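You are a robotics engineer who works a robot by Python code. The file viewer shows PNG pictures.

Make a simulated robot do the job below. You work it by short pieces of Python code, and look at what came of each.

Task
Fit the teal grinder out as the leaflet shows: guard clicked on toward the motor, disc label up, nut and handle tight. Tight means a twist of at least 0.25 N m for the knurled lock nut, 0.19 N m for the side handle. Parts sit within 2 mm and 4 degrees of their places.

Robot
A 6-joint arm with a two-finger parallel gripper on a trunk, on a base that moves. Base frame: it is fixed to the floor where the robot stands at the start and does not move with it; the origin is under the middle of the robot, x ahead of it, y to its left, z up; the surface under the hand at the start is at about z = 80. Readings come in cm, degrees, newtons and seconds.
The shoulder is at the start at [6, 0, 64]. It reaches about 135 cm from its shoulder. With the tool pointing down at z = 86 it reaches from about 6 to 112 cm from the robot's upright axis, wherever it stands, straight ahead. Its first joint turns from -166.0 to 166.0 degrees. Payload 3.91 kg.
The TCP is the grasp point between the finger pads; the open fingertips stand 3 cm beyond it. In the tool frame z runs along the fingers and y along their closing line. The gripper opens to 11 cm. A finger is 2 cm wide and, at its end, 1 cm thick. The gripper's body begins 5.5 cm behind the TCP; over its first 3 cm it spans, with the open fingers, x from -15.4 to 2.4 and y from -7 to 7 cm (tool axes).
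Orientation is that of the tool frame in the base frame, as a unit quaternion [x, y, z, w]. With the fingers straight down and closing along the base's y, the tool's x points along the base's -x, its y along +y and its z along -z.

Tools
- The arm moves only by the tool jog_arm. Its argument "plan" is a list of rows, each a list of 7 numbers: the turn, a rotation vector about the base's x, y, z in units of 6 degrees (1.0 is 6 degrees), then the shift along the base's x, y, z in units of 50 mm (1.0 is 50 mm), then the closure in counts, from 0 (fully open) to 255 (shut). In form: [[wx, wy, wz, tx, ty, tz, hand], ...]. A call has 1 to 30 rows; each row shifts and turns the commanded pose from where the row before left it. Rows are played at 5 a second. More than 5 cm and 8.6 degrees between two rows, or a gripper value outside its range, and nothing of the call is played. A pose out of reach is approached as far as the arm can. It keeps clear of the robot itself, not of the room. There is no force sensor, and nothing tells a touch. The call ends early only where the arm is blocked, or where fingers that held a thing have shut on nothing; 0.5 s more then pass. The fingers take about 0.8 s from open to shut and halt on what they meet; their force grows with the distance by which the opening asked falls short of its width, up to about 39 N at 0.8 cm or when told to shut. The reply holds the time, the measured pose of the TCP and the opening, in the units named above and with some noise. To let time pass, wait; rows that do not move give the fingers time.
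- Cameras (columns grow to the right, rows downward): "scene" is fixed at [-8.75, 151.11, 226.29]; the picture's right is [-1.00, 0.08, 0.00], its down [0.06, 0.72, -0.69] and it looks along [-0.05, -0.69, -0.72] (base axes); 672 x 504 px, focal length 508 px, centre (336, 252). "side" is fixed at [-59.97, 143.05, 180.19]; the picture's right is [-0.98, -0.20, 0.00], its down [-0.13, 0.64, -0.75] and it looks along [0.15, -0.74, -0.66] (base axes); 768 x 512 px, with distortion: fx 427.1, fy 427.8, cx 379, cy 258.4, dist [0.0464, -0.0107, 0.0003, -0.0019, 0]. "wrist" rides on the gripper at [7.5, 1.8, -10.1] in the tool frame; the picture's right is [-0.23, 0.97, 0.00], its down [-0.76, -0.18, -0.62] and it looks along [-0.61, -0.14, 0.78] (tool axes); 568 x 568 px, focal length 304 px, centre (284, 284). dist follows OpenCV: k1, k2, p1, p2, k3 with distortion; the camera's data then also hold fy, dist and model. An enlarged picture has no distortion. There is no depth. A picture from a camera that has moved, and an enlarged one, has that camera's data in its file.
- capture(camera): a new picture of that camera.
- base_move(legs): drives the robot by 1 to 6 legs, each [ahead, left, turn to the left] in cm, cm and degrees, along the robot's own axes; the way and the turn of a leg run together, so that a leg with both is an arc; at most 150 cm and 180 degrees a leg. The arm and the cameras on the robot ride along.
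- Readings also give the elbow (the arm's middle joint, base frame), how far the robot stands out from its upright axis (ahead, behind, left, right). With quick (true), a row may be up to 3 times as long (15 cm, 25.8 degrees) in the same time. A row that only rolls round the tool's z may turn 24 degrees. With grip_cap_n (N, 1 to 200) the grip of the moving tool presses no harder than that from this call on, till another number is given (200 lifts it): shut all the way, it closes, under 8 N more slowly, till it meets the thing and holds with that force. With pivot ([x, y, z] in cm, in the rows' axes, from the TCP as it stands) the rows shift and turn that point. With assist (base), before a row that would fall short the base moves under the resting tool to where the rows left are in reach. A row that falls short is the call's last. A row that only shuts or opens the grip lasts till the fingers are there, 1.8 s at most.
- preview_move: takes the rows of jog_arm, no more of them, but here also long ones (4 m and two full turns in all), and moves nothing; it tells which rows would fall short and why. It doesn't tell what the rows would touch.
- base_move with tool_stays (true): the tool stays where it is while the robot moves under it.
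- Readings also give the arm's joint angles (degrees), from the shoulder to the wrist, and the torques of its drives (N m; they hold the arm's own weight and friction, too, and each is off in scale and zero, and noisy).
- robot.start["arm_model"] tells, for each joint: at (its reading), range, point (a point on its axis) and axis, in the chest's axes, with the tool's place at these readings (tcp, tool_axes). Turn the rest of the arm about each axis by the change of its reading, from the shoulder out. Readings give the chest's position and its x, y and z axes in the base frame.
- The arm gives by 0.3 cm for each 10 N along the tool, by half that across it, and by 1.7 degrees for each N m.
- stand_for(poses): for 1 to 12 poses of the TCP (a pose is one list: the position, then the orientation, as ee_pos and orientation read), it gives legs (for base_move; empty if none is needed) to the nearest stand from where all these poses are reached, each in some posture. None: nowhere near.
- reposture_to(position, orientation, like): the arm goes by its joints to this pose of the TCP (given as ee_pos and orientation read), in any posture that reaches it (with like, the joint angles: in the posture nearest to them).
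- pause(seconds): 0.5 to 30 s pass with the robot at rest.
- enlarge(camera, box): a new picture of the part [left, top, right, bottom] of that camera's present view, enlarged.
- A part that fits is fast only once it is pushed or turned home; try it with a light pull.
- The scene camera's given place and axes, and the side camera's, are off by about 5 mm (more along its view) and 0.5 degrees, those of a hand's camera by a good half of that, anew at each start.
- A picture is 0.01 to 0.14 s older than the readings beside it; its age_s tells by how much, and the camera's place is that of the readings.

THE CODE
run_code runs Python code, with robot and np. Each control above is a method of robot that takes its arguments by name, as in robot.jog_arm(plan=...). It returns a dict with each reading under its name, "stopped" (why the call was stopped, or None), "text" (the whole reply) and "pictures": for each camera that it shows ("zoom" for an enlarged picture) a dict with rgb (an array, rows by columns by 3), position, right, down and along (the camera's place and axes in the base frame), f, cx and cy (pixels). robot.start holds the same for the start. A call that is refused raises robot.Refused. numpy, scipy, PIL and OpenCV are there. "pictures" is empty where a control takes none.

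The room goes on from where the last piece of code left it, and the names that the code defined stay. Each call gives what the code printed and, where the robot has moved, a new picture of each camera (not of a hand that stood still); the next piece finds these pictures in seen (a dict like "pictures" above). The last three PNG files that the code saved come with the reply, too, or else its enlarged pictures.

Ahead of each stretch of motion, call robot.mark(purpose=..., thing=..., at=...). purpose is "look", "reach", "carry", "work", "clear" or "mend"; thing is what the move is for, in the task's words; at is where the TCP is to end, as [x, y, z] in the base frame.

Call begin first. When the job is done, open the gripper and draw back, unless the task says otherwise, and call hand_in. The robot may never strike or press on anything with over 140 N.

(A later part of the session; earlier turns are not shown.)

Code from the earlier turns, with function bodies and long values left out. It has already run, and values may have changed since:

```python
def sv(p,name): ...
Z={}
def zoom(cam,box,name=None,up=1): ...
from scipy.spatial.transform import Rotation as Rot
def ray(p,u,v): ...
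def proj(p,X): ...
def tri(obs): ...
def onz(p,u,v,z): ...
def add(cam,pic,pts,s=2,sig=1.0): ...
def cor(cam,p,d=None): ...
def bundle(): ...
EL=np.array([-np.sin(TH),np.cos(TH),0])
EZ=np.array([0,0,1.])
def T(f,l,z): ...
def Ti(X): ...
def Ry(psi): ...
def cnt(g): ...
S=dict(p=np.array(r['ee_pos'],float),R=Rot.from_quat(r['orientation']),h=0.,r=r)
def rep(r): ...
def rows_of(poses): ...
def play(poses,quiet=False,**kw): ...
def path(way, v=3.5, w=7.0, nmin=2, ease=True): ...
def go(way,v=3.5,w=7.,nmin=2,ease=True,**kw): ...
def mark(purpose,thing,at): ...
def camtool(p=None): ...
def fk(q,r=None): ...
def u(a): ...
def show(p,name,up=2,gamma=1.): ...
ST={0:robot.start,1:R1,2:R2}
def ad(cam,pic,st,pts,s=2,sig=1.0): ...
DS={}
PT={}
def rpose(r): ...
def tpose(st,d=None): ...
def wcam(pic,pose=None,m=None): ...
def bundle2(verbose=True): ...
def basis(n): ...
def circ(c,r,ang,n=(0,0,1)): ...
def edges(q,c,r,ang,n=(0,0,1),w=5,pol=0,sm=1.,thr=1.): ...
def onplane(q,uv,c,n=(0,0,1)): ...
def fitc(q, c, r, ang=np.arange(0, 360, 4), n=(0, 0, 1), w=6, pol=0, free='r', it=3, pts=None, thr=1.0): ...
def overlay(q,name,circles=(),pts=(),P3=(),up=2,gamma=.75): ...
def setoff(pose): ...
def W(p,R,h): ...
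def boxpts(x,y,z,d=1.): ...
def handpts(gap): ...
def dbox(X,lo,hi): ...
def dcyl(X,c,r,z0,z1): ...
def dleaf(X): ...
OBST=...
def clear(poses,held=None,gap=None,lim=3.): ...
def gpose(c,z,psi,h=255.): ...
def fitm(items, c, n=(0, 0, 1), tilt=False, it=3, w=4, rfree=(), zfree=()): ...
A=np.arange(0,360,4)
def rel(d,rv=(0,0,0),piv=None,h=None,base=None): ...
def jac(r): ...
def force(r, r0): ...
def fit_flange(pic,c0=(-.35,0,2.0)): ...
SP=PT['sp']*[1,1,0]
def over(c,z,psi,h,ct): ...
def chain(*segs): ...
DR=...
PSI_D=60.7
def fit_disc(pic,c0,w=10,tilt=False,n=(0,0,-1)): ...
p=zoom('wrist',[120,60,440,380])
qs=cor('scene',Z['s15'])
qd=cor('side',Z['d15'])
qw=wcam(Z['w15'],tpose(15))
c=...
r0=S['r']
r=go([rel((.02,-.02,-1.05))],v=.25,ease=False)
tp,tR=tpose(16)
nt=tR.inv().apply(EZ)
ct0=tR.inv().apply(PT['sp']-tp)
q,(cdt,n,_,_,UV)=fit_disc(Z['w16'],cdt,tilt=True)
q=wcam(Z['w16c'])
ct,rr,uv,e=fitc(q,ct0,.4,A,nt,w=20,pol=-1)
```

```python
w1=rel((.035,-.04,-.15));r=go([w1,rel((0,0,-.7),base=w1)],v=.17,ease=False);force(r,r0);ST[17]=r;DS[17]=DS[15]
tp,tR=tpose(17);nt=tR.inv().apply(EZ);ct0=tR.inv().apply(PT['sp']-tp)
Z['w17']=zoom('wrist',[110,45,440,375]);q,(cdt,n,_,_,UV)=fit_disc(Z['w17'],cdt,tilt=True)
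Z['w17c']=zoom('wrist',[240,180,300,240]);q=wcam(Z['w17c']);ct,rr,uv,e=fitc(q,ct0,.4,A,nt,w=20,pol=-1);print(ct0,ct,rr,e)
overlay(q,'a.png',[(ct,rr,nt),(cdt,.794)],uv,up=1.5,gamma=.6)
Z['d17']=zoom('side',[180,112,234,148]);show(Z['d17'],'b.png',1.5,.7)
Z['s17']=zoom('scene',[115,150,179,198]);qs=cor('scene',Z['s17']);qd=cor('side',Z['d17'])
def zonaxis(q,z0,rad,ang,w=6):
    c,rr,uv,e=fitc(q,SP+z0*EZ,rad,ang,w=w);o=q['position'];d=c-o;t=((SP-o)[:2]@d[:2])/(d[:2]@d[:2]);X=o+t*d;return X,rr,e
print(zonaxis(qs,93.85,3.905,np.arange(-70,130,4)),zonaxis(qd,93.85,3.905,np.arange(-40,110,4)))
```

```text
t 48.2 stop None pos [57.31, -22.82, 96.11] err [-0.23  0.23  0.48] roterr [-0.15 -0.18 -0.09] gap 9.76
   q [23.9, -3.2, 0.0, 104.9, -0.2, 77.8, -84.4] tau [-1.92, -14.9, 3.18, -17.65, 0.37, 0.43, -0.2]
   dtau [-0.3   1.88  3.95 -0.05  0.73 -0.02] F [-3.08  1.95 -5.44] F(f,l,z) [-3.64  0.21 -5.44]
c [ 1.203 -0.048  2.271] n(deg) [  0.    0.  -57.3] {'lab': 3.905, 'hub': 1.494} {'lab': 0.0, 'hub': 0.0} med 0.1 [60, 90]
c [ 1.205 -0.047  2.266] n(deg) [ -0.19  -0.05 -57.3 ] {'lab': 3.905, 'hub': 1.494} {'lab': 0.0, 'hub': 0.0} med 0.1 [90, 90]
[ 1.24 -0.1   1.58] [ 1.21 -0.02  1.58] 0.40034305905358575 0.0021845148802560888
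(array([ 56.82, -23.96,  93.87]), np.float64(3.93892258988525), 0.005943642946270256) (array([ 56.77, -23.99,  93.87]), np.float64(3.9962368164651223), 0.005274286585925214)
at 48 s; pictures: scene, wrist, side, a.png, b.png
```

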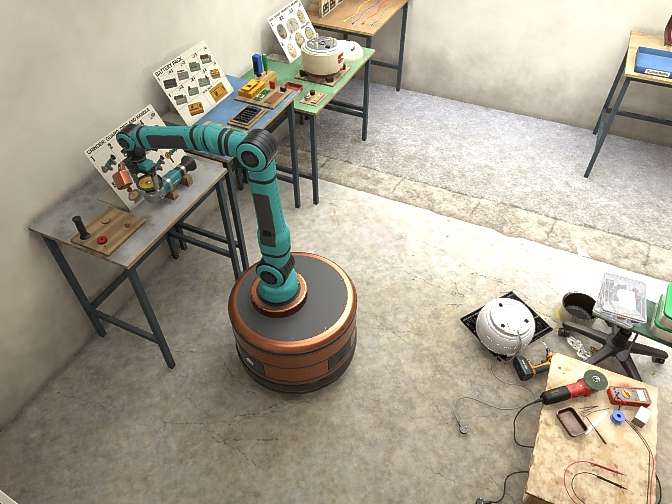

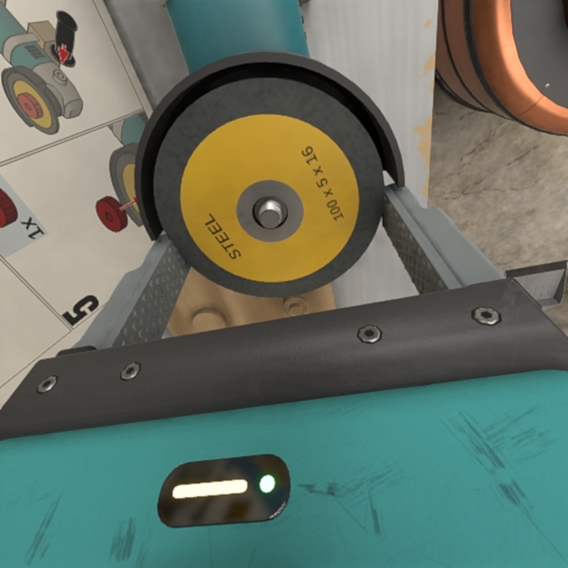

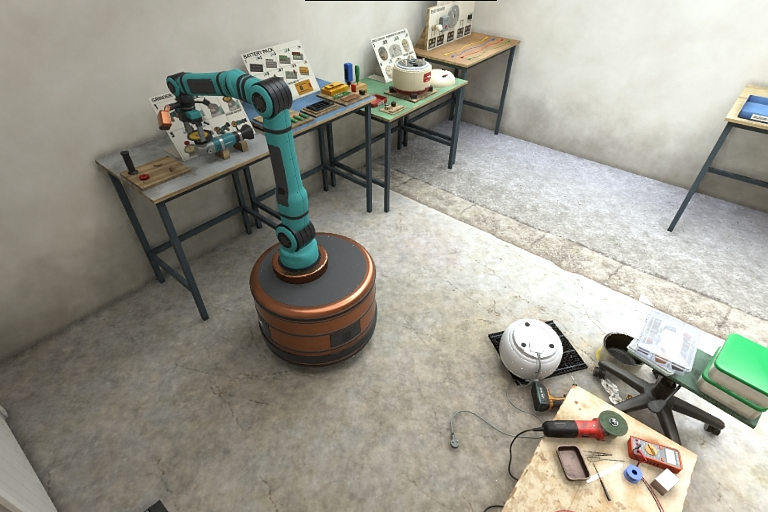

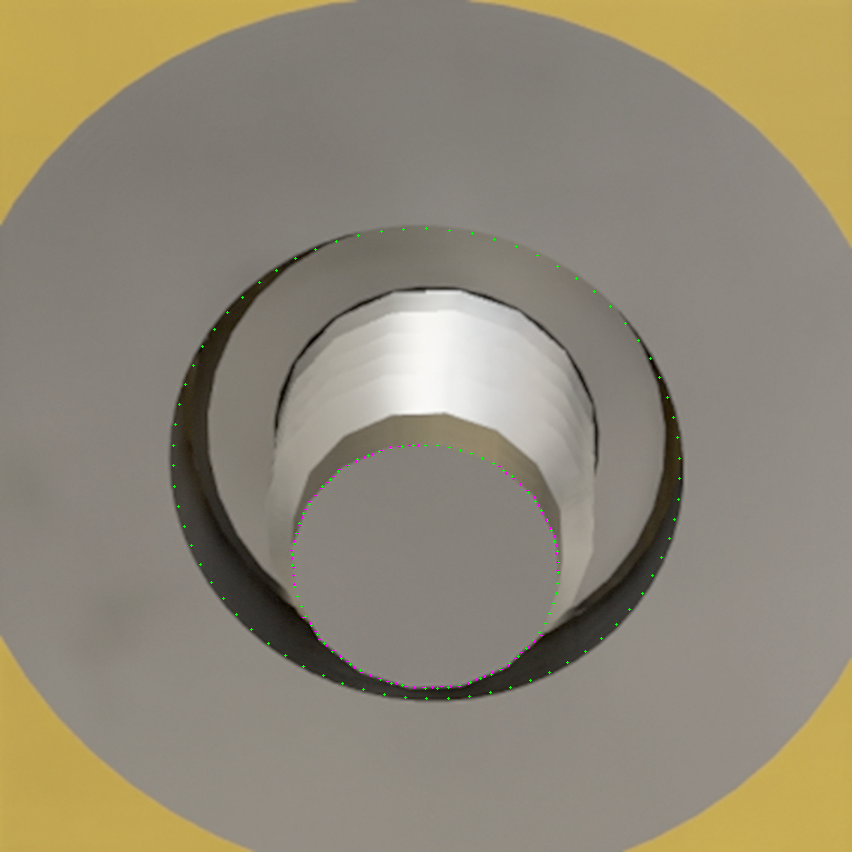

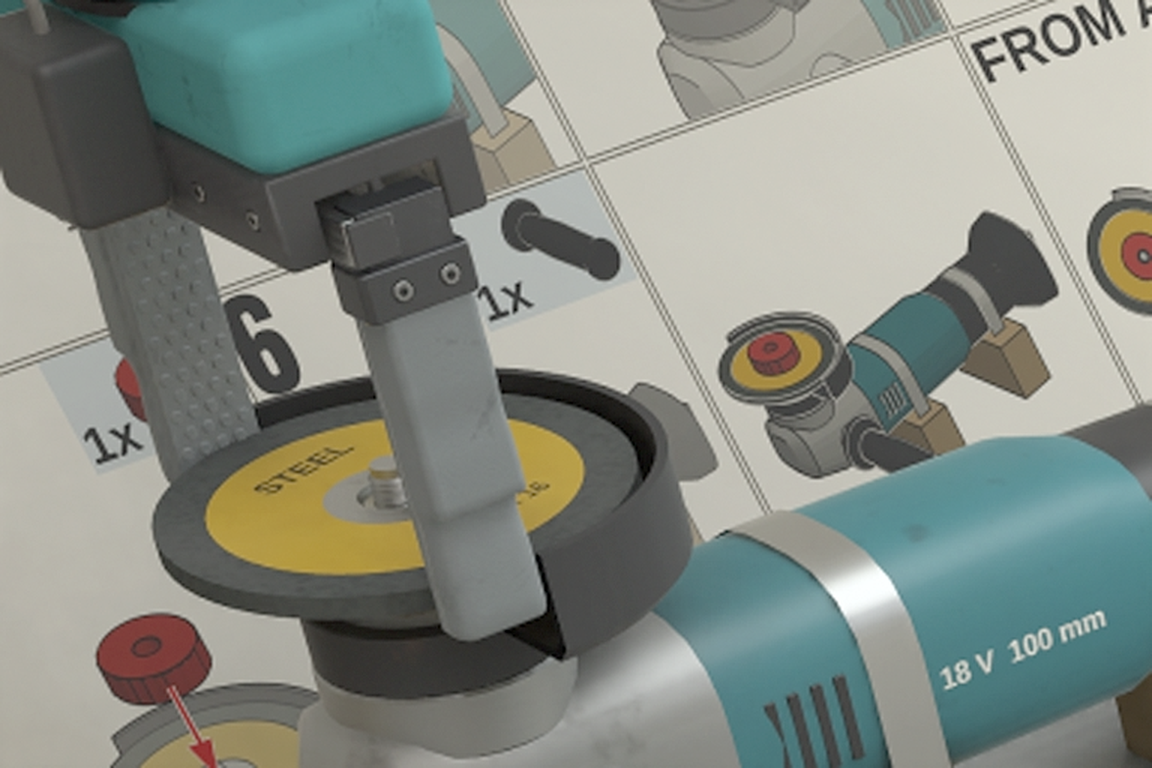

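```python
qa=wcam(Z['w1_parts'],tpose(1));qb=wcam(Z['w2_r'],tpose(2));q8=wcam(Z['w8'],tpose(8));q13=wcam(Z['w13'],tpose(13));qs=cor('scene',Z['s_parts2']);qd=cor('side',Z['d_parts'])
p2,e=tri([(qa,497/2,920/2),(qb,674/2,604/2),(q13,451/2,918/2)]);print(p2,Ti(p2)-Ti(PT['nut']),e)
p1,e=tri([(qa,811/2,839/2),(qb,1104/2,666/2),(q8,604/2,1076/2),(qs,622/2,797/2)]);print(p1,Ti(p1)-Ti(PT['nut']),e)
cn,n,NR,_,UV=fitm([(q,'hole',.5,0,A,1) for q in(qa,qb,qs,qd)]+[(qa,'rim',2,0,A,0),(qb,'rim',2,0,A,0)],PT['nut'],rfree=['hole','rim'],w=5)
ch,n,HR,_,UV=fitm([(q,'cap',1.6,0,np.arange(200,400,4),1) for q in(qs,qd)],PT['htop'],rfree=['cap'],w=5);print(PT['htop'])
h0=PT['htop']*[1,1,0]
overlay(qd,'a.png',[(cn,NR['rim']),(cn-1.2*EZ,2),(PT['htop'],1.55),(h0+90.7*EZ,1.7),(h0+81.25*EZ,2),(h0+86*EZ,1.4),(h0+82.3*EZ,1.15)],P3=[p1,p2])
Z['d_h']=zoom('side',[108,147,153,177]);show(Z['d_h'],'b.png',2,.6)
```

```text
[74.71 -5.16 81.63] [ 1.26 -1.95 -0.81] [0.07, 0.03, 0.05]
[72.71  0.4  81.84] [-3.18  1.94 -0.6 ] [0.03, 0.02, 0.02, 0.04]
c [74.565 -2.835 82.441] n(deg) [ 0.   0.  57.3] {'hole': 0.529, 'rim': 1.958} {'hole': 0.0, 'rim': 0.0} med 0.29 [90, 90, 90, 90, 88, 86]
c [82.265 -6.07  91.389] n(deg) [ 0.   0.  57.3] {'cap': 1.653} {'cap': 0.0} med 0.1 [50, 48]
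[82.29 -6.1  91.33]
at 48 s; pictures: a.png, b.png
```

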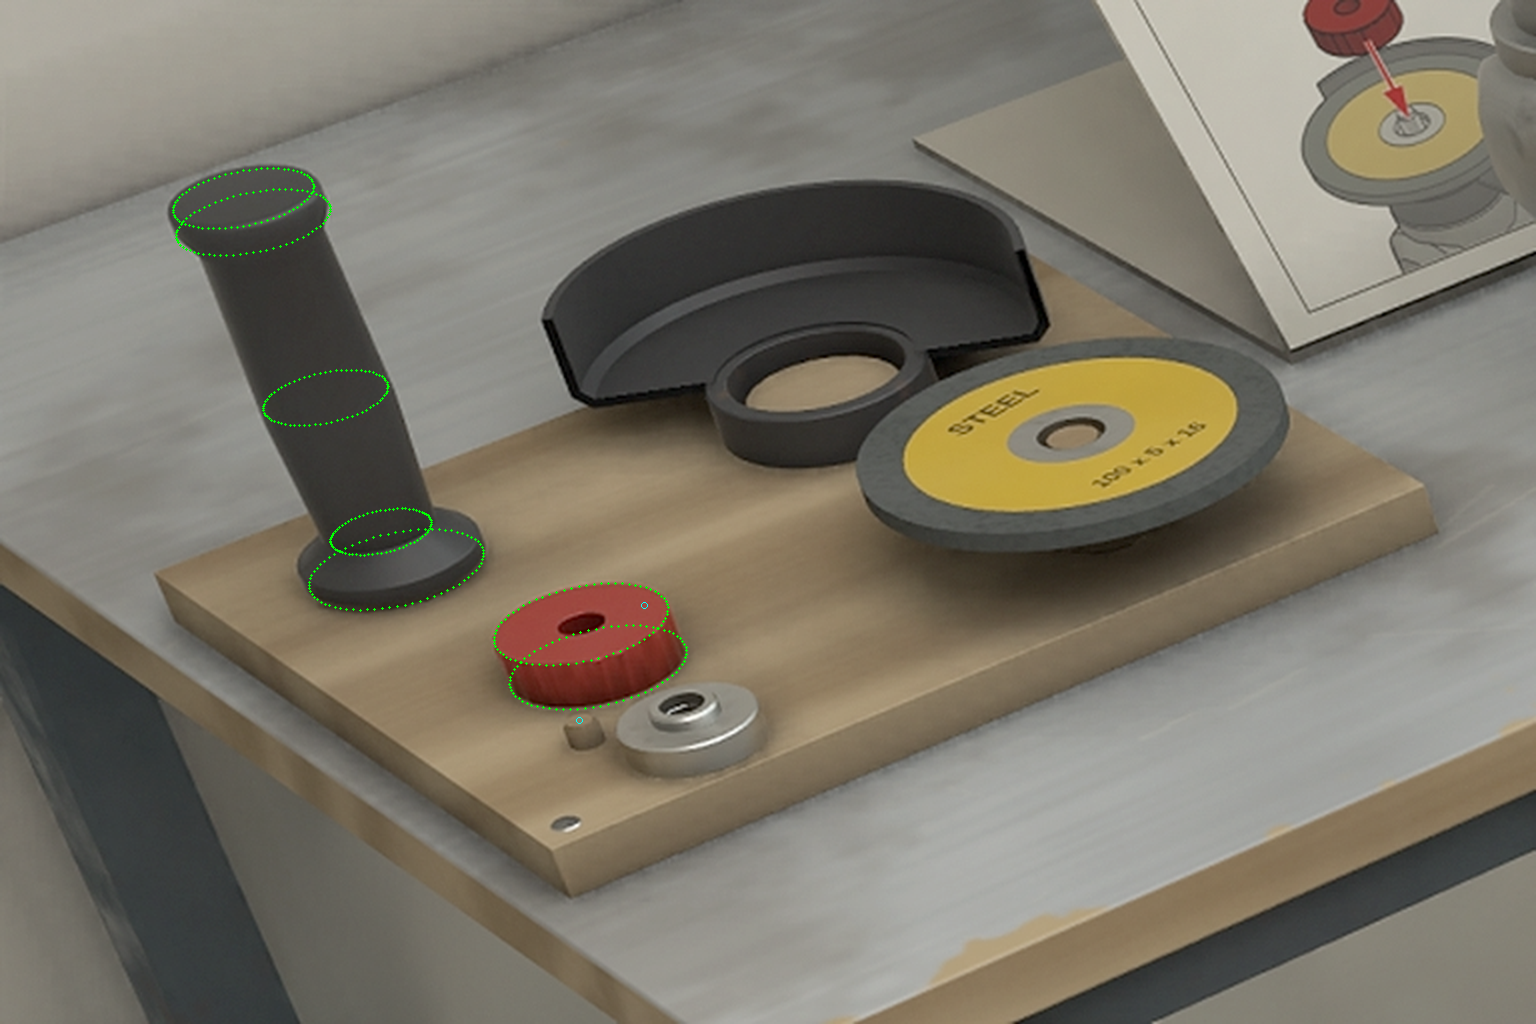

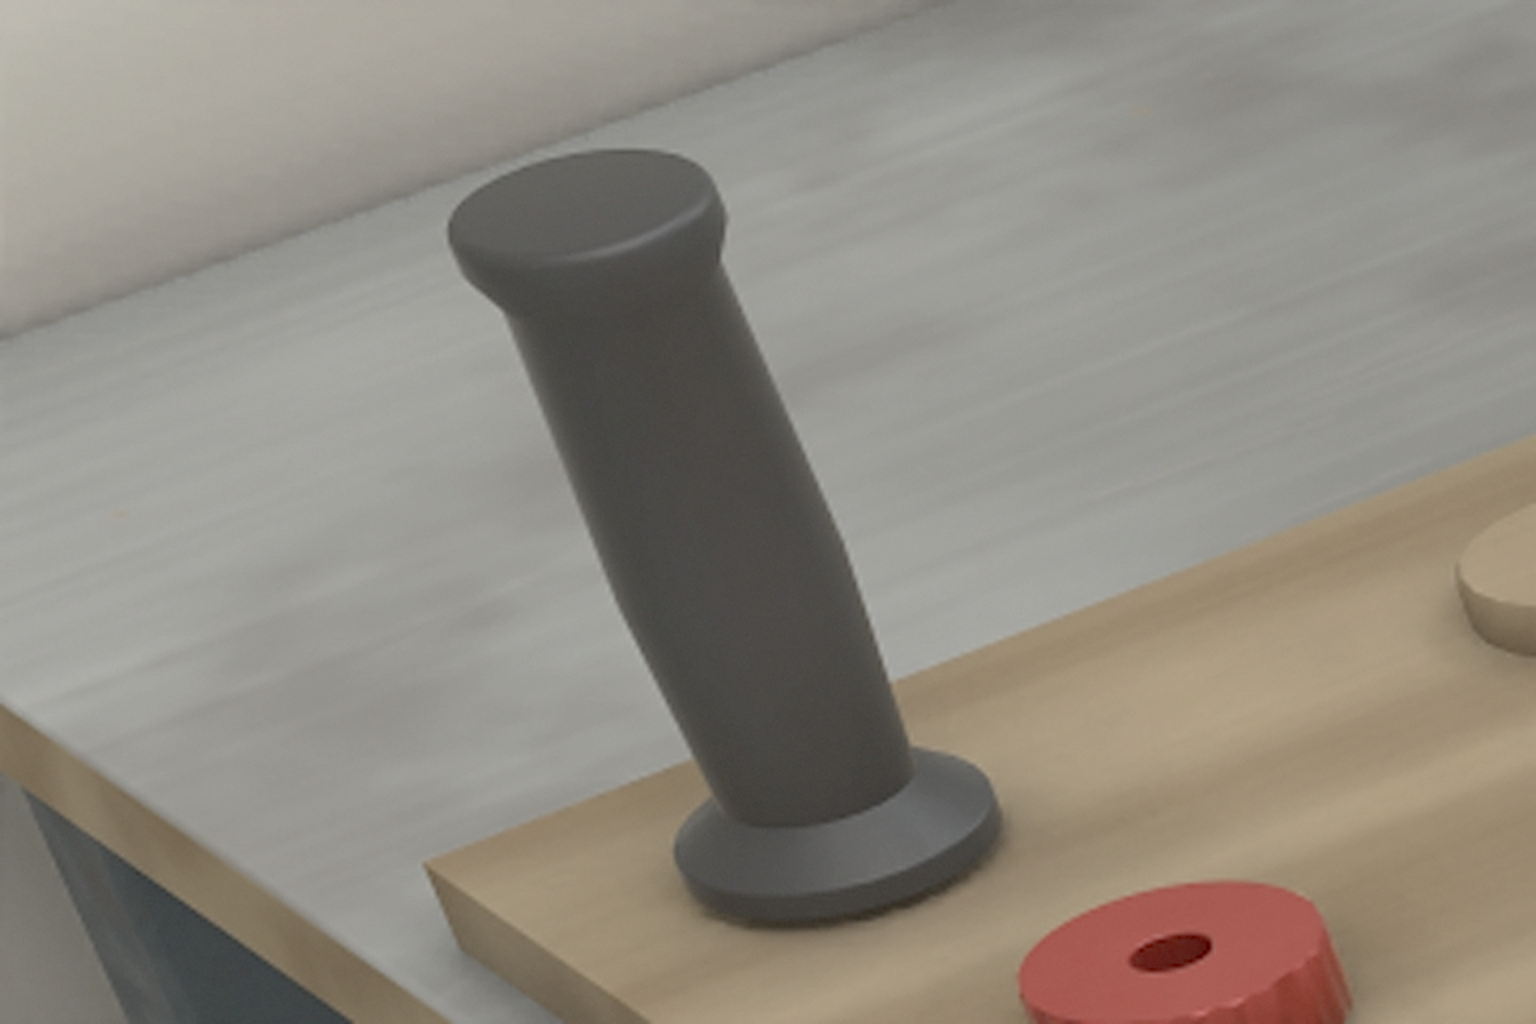

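```python
OBST['disc']=lambda X:dcyl(X,(.62,0),5,93.35,93.87)
mark('clear','disc',np.array(S['r']['ee_pos'])+[0,0,2.5])
w0=rel((0,0,.15),h=0)
play([w0,w0],quiet=True)
S['dp']=np.array([-.24,.22,.22]);S['dR']=Rot.from_rotvec(np.radians([.12,-.05,0.0]))
PSI_N=126.;Z0=np.zeros(3)
mark('reach','lock nut',cn*[1,1,0]+84.5*EZ)
ps=chain(([rel(.2*EL+[0,0,2.4]),W(T(2,9,98.5),Ry(80),cnt(9)),W(T(5.2,24,93),Ry(120),cnt(6)),over(cn,87.4,PSI_N,cnt(5.2),Z0)],dict(v=3.5,w=8)),([over(cn,85.95,PSI_N,cnt(5.2),Z0)],dict(v=.4,ease=False)))
clear(ps)
r=play(ps);ST[18]=r
def fit_nut(pic,c0,w=12,tilt=False,n=(0,0,-1)):
    q=wcam(pic)
    c,_,_,_,_=fitm([(q,'hole',.529,0,A,1),(q,'rim',1.958,0,np.arange(110,250,3),0)],c0,n,w=w,it=2)
    return q,fitm([(q,'hole',.529,0,A,1),(q,'rim',1.958,0,A,0)],c,n,tilt=tilt,w=3)
Z['w18']=zoom('wrist',[210,145,340,275]);tp,tR=rpose(r);c0=tR.inv().apply(cn-tp);print(c0)
q,(c,n,_,_,UV)=fit_nut(Z['w18'],c0)
overlay(q,'a.png',[(c,NR[k],n) for k in NR],np.vstack(UV))
Z['d18']=zoom('side',[110,130,200,190]);show(Z['d18'],'b.png',2,.8)
Z['s18']=zoom('scene',[55,185,155,260]);show(Z['s18'],'c.png',2,.8)
```

```text
16 rows; near: {('fing', 'guard'): (0.1, 0), ('fing', 'disc'): (0.5, 0), ('fing', 'nut'): (0.8, 15), ('fing', 'board'): (1.8, 15), ('body', 'handle'): (2.7, 15)}
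t 52.9 stop None pos [74.7, -2.81, 85.97] err [-0.11  0.25  0.24] roterr [-0.08  0.05 -0.  ] gap 5.16
   q [2.3, 10.5, 0.0, 99.6, -0.2, 69.7, -128.1] tau [-0.45, -26.66, 2.03, -21.18, 0.27, -0.1, -0.23]
[-0.07  0.11  3.53]
c [-0.023  0.134  3.434] n(deg) [  0.    0.  -57.3] {'hole': 0.529, 'rim': 1.958} {'hole': 0.0, 'rim': 0.0} med 0.28 [82, 47]
c [-0.025  0.135  3.436] n(deg) [  0.    0.  -57.3] {'hole': 0.529, 'rim': 1.958} {'hole': 0.0, 'rim': 0.0} med 0.3 [82, 54]
at 53 s; pictures: scene, wrist, side, a.png, b.png, c.png
```

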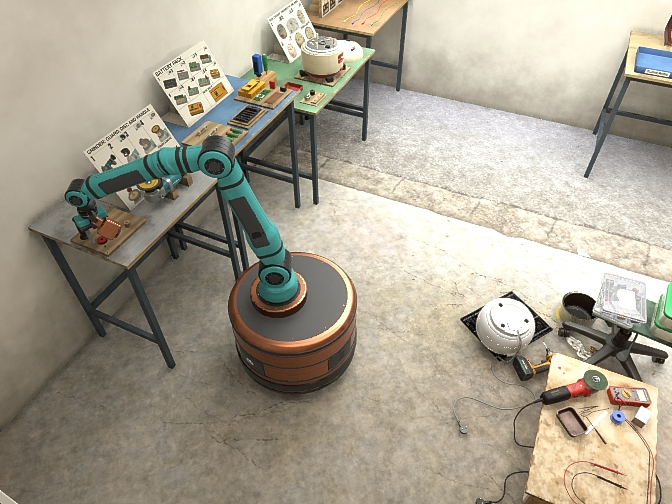

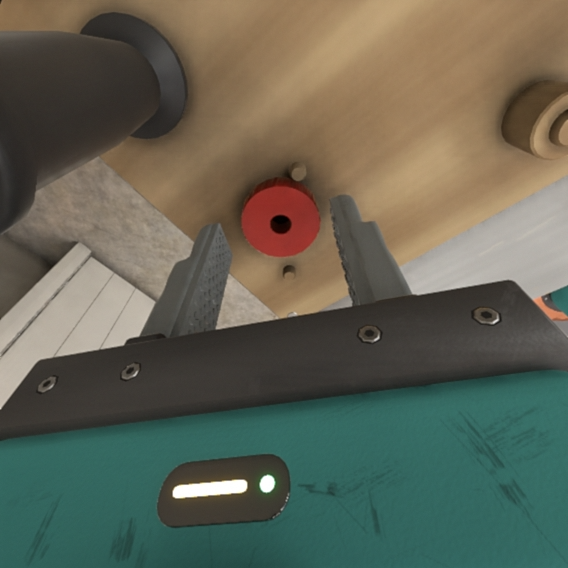

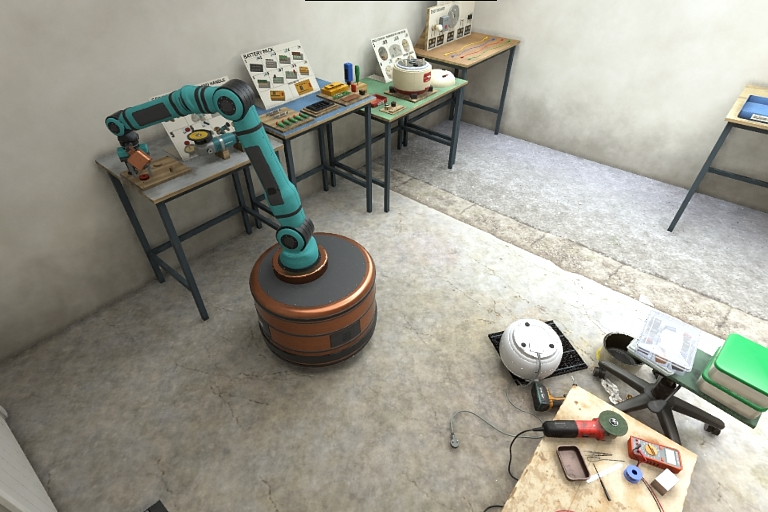

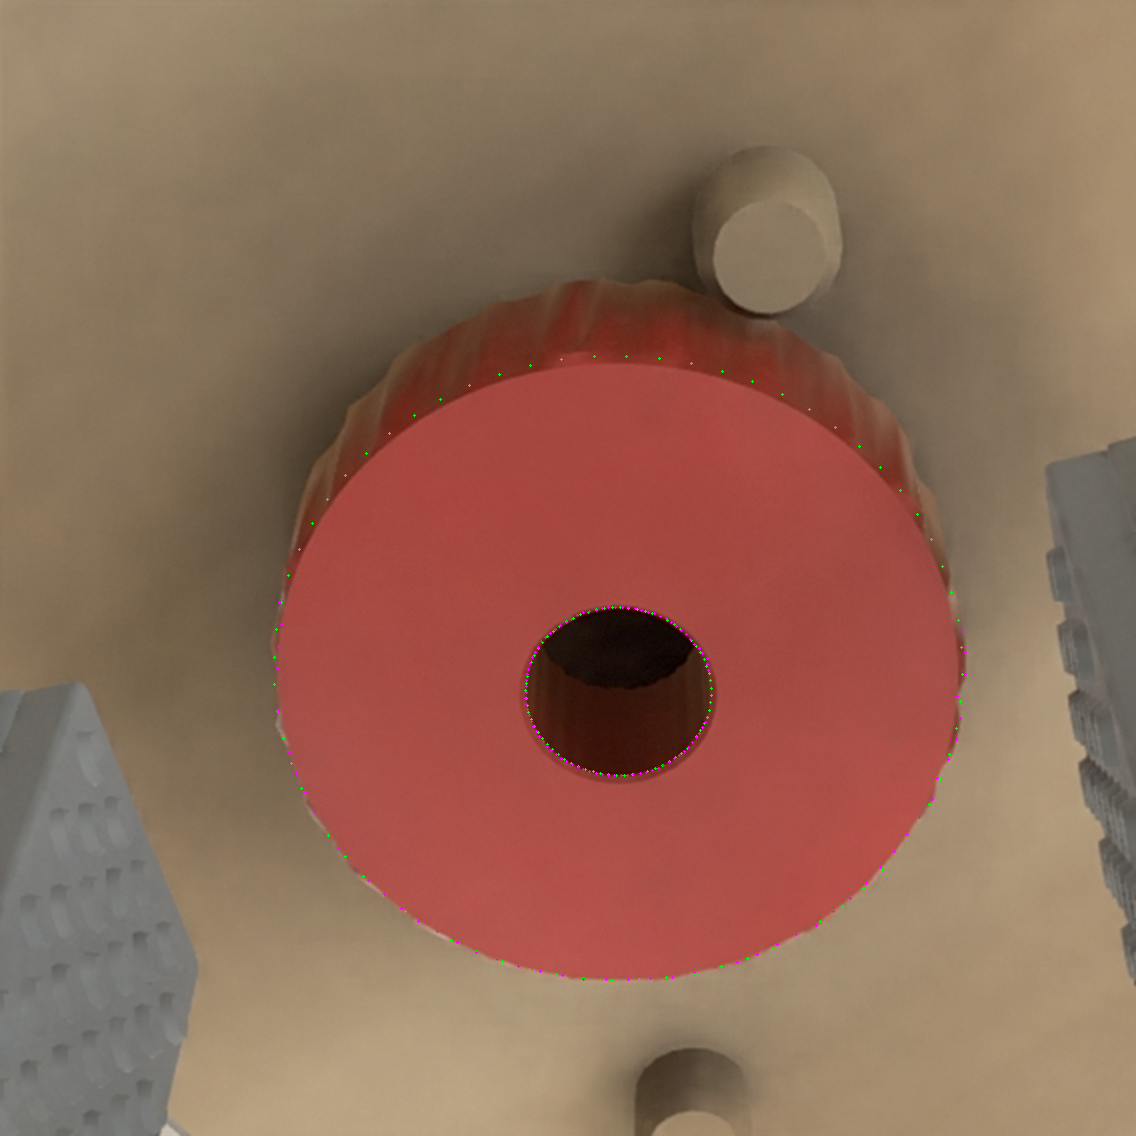

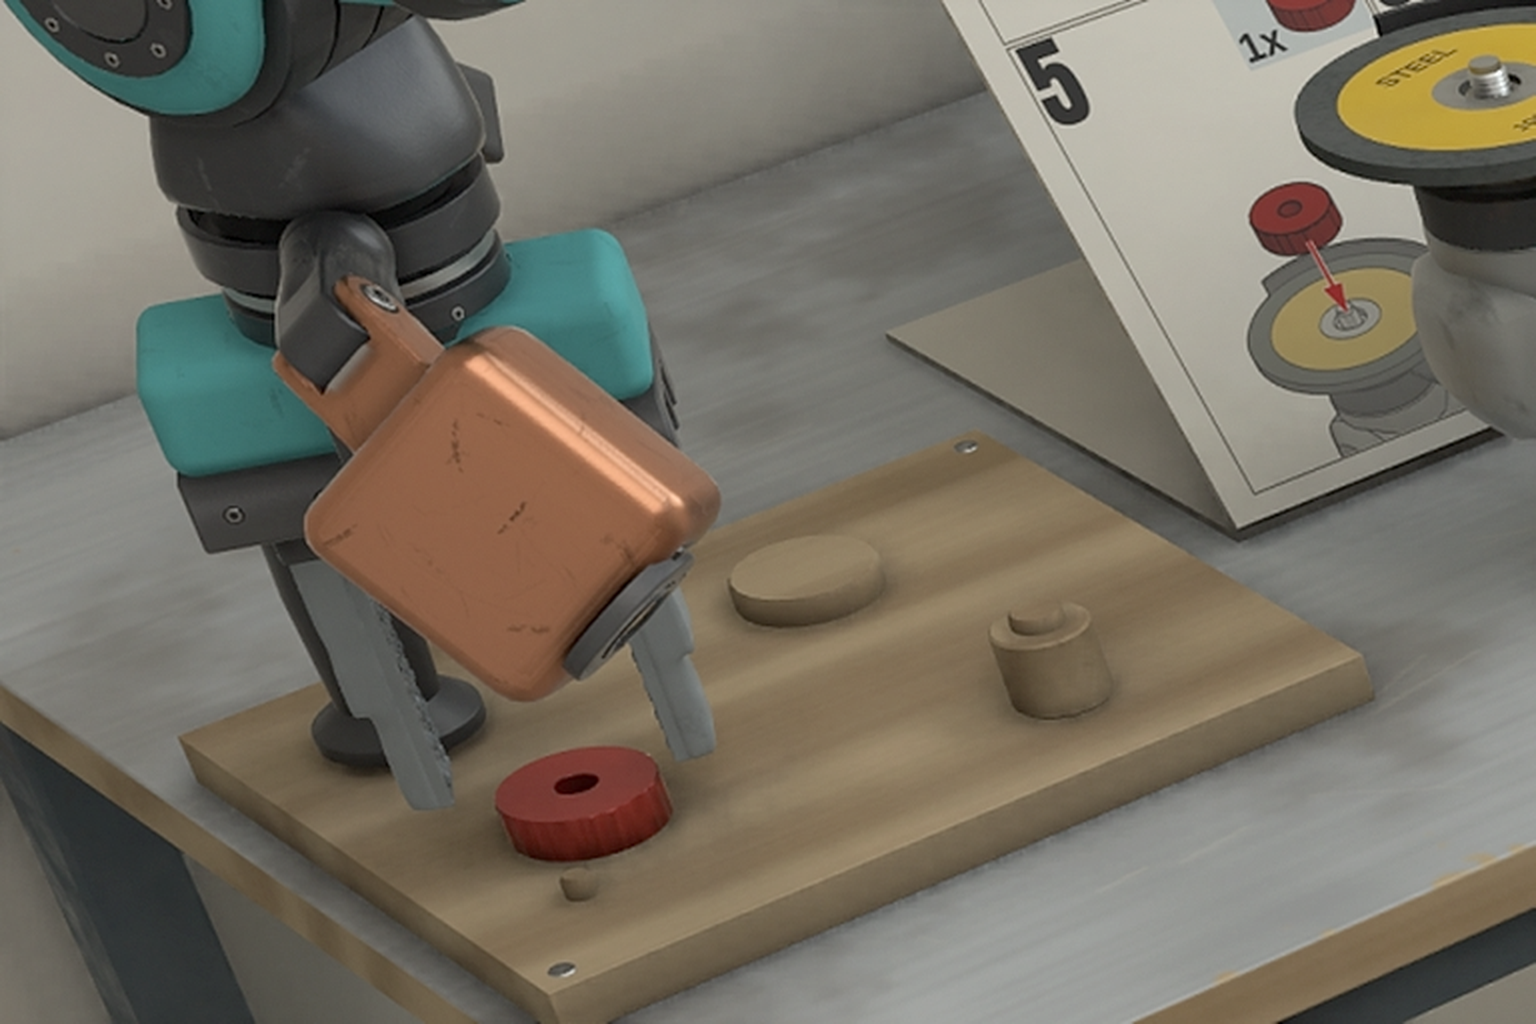

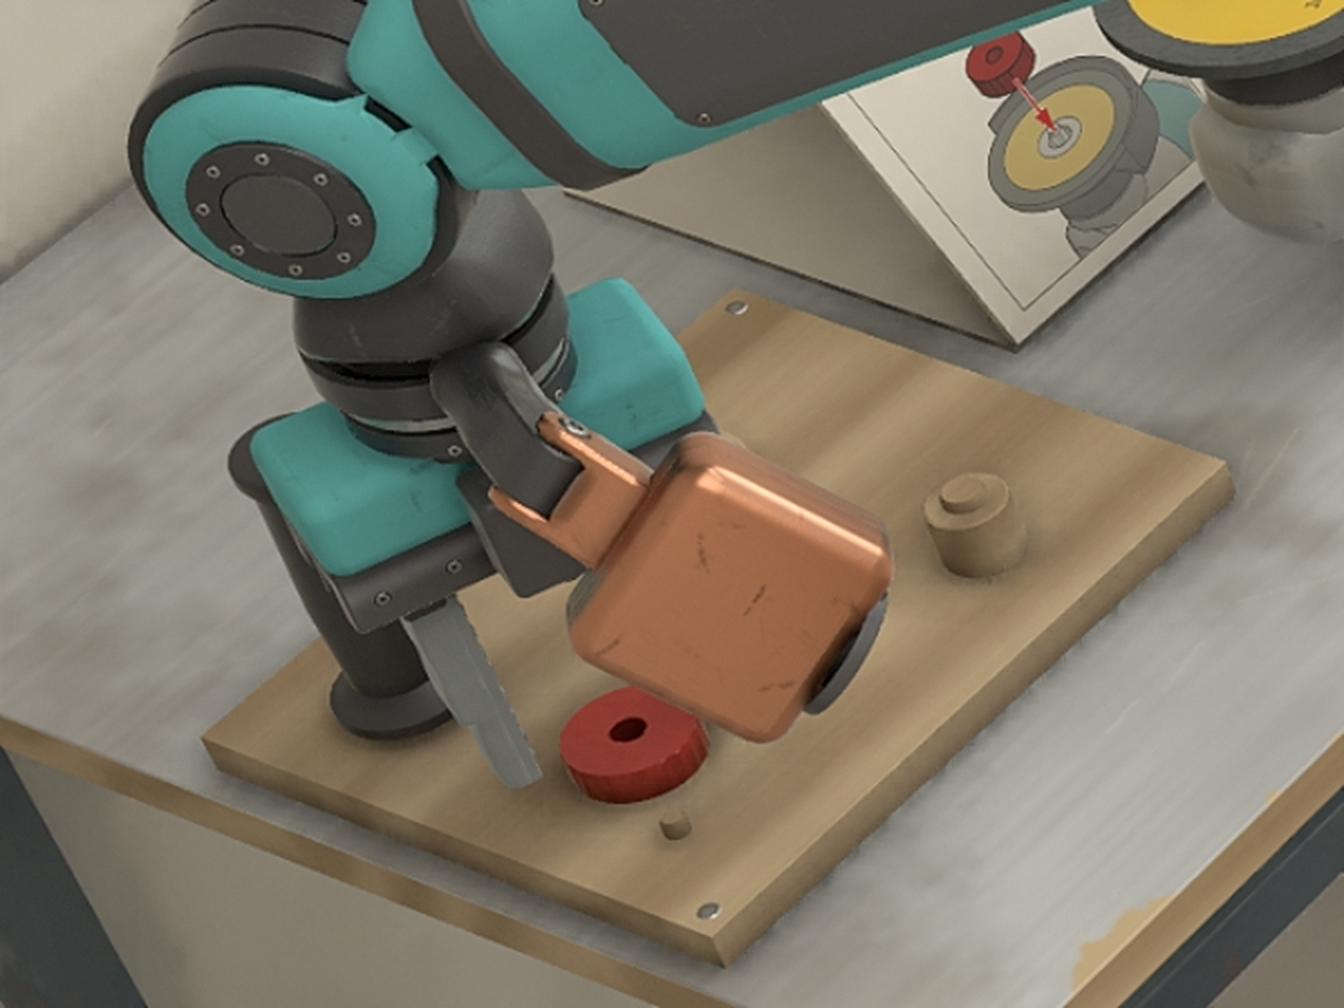

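```python
Z['w18h']=zoom('wrist',[0,0,240,240])
d=tR.apply([-.04,.12,0]);w1=rel(d+[0,0,-.4]);w2=rel((0,0,-1.05),base=w1)
r=go([w1,w2],v=.38,ease=False)
Z['w19']=zoom('wrist',[210,165,350,305]);q,(c,n,_,_,UV)=fit_nut(Z['w19'],[0,0,2.06])
if abs(c[0])<.1 and abs(c[1])<.2 and 1.85<c[2]<2.25:
    r=play([rel((0,0,0),h=255)],grip_cap_n=18);ST[19]=r
    Z['w19']=zoom('wrist',[210,165,350,305]);q,(c,n,_,_,UV)=fit_nut(Z['w19'],c*[1,0,1])
overlay(q,'a.png',[(c,NR[k],n) for k in NR]);cnt_=c
```

```text
t 54.1 stop None pos [74.63, -2.88, 84.72] err [-0.05  0.21  0.44] roterr [-0.08  0.05 -0.  ] gap 5.16
   q [2.4, 10.8, 0.0, 100.8, -0.2, 68.3, -128.1] tau [-1.41, -26.95, 1.61, -19.83, 0.31, -0.23, -0.3]
c [-0.015 -0.033  2.089] n(deg) [  0.    0.  -57.3] {'hole': 0.529, 'rim': 1.958} {'hole': 0.0, 'rim': 0.0} med 0.22 [77, 47]
c [-0.034 -0.037  2.119] n(deg) [  0.    0.  -57.3] {'hole': 0.529, 'rim': 1.958} {'hole': 0.0, 'rim': 0.0} med 0.3 [77, 60]
t 55.3 stop None pos [74.56, -2.99, 84.6] err [-0.12  0.1   0.32] roterr [-0.03  0.16 -0.  ] gap 3.8
   q [2.4, 10.8, 0.0, 100.8, -0.2, 68.4, -128.1] tau [-1.19, -26.19, 2.02, -19.45, 0.2, 0.11, -0.17]
c [0.002 0.016 2.011] n(deg) [  0.    0.  -57.3] {'hole': 0.529, 'rim': 1.958} {'hole': 0.0, 'rim': 0.0} med 0.27 [74, 47]
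c [0.004 0.018 2.008] n(deg) [  0.    0.  -57.3] {'hole': 0.529, 'rim': 1.958} {'hole': 0.0, 'rim': 0.0} med 0.29 [73, 53]
at 55 s; pictures: scene, wrist, side, a.png
```

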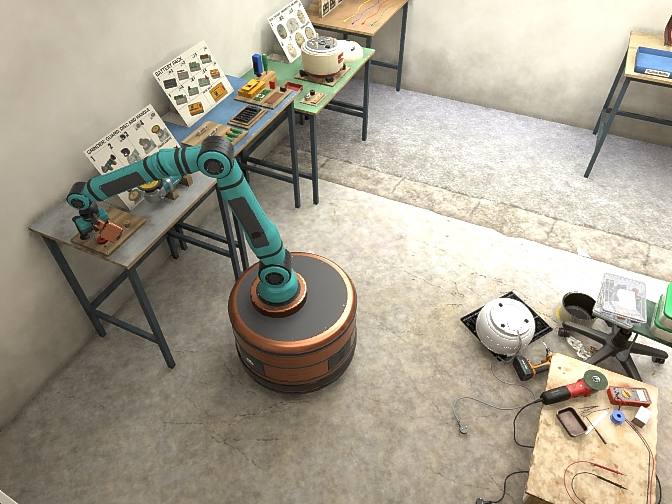

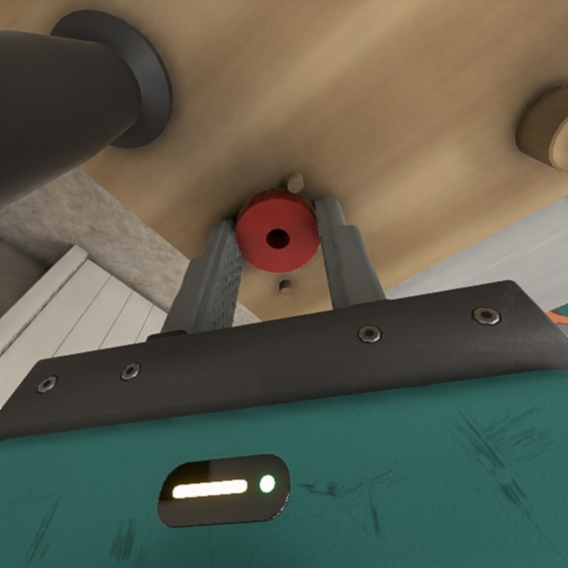

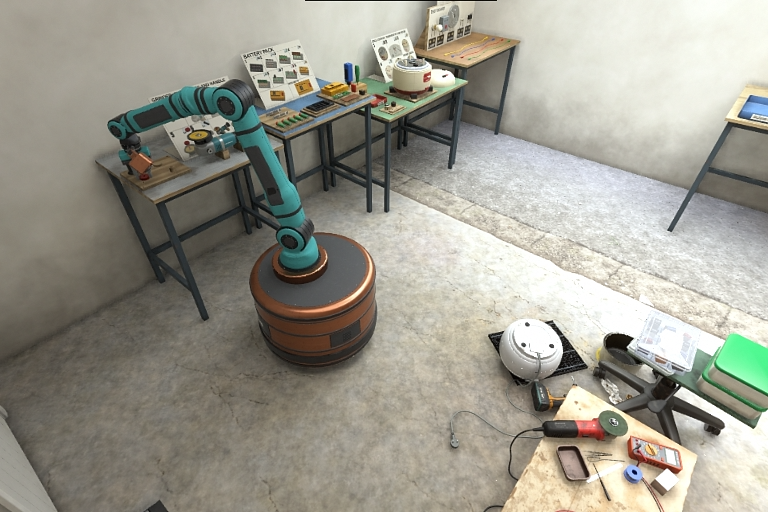

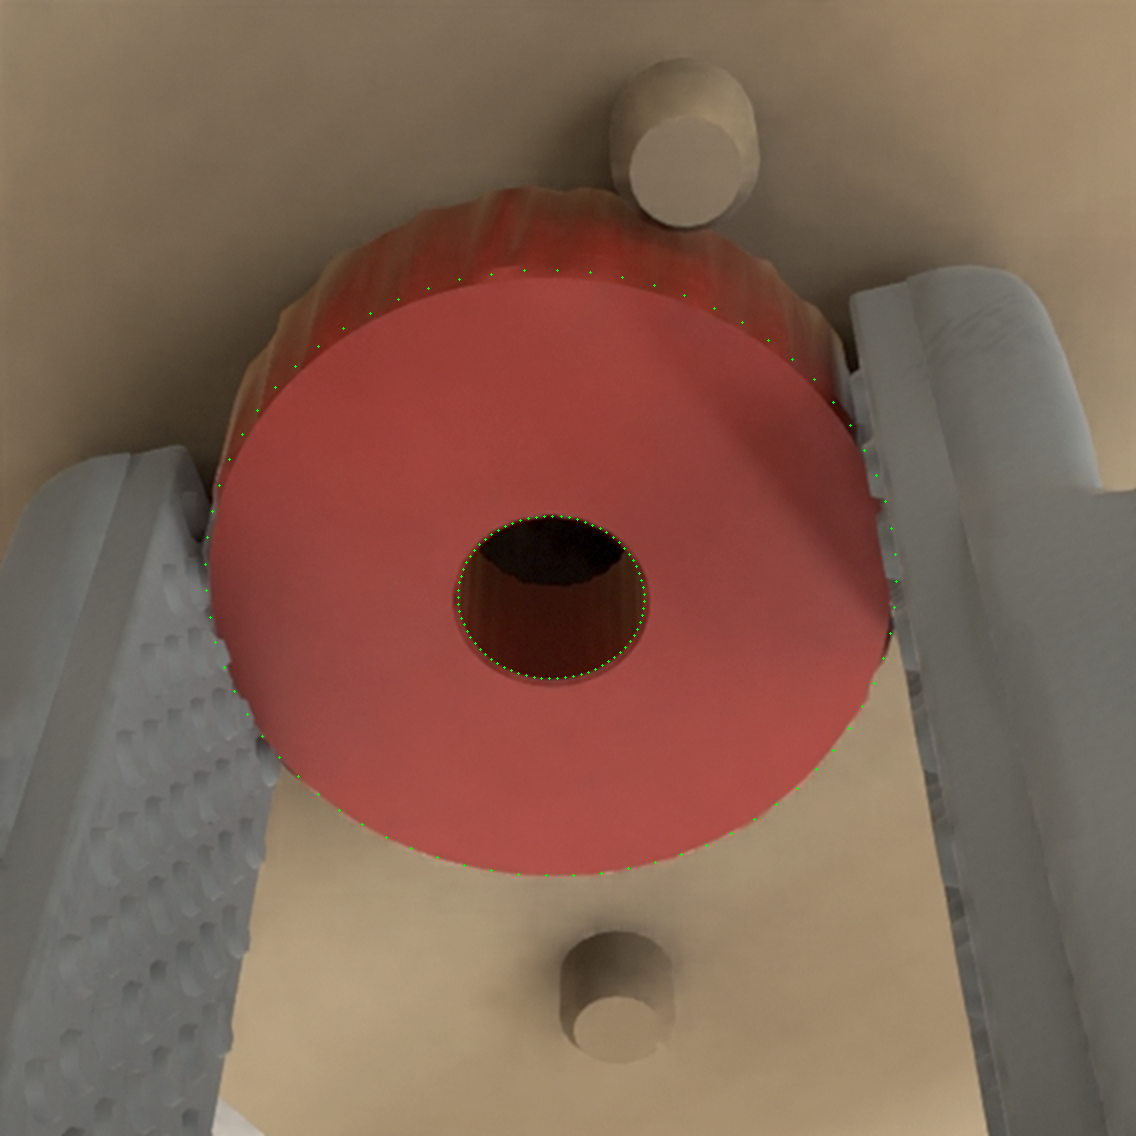

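```python
OBST.pop('nut')
S['dp']=np.array([-.15,.17,.22]);S['dR']=Rot.from_rotvec(np.radians([.1,.03,0.0]))
PSI0=140.
mark('carry','lock nut',SP+97.8*EZ)
ps=chain(([rel((0,0,3)),over(T(4.5,21,0),94.5,129,255,Z0),over(T(1.8,7,0),100.2,137,255,Z0),over(SP,99.6,PSI0,255,Z0)],dict(v=3.8)),([over(SP,98.2,PSI0,255,Z0)],dict(v=.35,ease=False)))
clear(ps,circ([0,0,3.3],2,A),3.8)
r=play(ps);ST[20]=r;print(r['text'])
def look_nut(tag,cn0=(0,0,2.03)):
    tp,tR=rpose(S['r']);nt=tR.inv().apply(EZ)
    Z[tag]=zoom('wrist',[165,110,395,340]);q=wcam(Z[tag])
    c0=tR.inv().apply(SP+93.87*EZ-tp)
    c1,_,_,_,_=fitm([(q,'lab',3.905,0,np.r_[-70:70:3,155:200:3],0)],c0,nt,w=12,it=2)
    c1,n1,_,_,UV=fitm([(q,'lab',3.905,0,np.r_[-70:70:3,155:200:3],0)],c1,nt,w=3,it=2)
    q,(c2,n2,_,_,_)=fit_nut(Z[tag],cn0,w=6)
    overlay(q,'a.png',[(c1,3.905,n1),(c2,.529,n2),(c2,1.958,n2)],UV[0])
    print('by readings',c0,'disc',c1,'nut top over disc',c1[2]-c2[2],'move',tR.apply(c1+.69*nt-c2-[0,0,1.2]));return c1,c2
c1,c2=look_nut('w20')
Z['d20']=zoom('side',[180,112,234,148]);show(Z['d20'],'b.png',1.5,.7)
Z['s20']=zoom('scene',[115,150,179,198]);show(Z['s20'],'c.png',1.5,.7)
```

```text
16 rows; near: {('fing', 'table'): (2.5, 0), ('fing', 'board'): (1.2, 0), ('body', 'handle'): (2.6, 0), ('held', 'table'): (2.2, 0), ('held', 'board'): (0.9, 0), ('fing', 'head'): (1.6, 15), ('held', 'head'): (1.5, 15), ('held', 'disc'): (1.0, 15), ('fing', 'disc'): (1.3, 15), ('fing', 'guard'): (2.5, 15)}
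t 59.4 stop None pos [56.83, -23.9, 98.24] err [-0.14  0.23  0.26] roterr [0.07 0.28 0.01] gap 3.8
   q [25.1, -3.3, 0.0, 102.8, -0.2, 80.6, -165.1] tau [-3.63, -16.63, 1.8, -21.38, 0.21, -0.12, -0.02]
t: 59.4
ee_pos: [56.83, -23.9, 98.24]
orientation: [0.94, -0.342, -0.002, 0.001]
finger_gap: 3.8
joint angles: [25.1, -3.3, 0.0, 102.8, -0.2, 80.6, -165.1]
joint torques: [-3.63, -16.63, 1.8, -21.38, 0.21, -0.12, -0.02]
elbow: [6.92, -0.21, 123.49]
joints allow a turn about the tool's z of: [330.0, 0.0]
robot x, y, heading: [0.51, 0.19, 0.1]
stands out: [63.7, 30.5, 30.5, 32.5]
chest position: [6.21, -0.08, 63.89]
chest axes: [[1.0, 0.0, -0.0026], [0.0, 1.0, 0.0008], [0.0026, -0.0008, 1.0]]
c [-0.042  0.03   4.402] n(deg) [ -0.18   0.19 -57.3 ] {'lab': 3.905} {'lab': 0.0} med 0.11 [62]
c [-0.042  0.03   4.403] n(deg) [ -0.18   0.19 -57.3 ] {'lab': 3.905} {'lab': 0.0} med 0.1 [62]
c [0.064 0.021 1.936] n(deg) [  0.    0.  -57.3] {'hole': 0.529, 'rim': 1.958} {'hole': 0.0, 'rim': 0.0} med 0.49 [75, 47]
c [0.058 0.024 1.944] n(deg) [  0.    0.  -57.3] {'hole': 0.529, 'rim': 1.958} {'hole': 0.0, 'rim': 0.0} med 0.53 [76, 60]
by readings [0.04 0.04 4.37] disc [-0.04  0.03  4.4 ] nut top over disc 2.4583906792199874 move [-0.09  0.06 -0.57]
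at 59 s; pictures: scene, wrist, side, a.png, b.png, c.png
```

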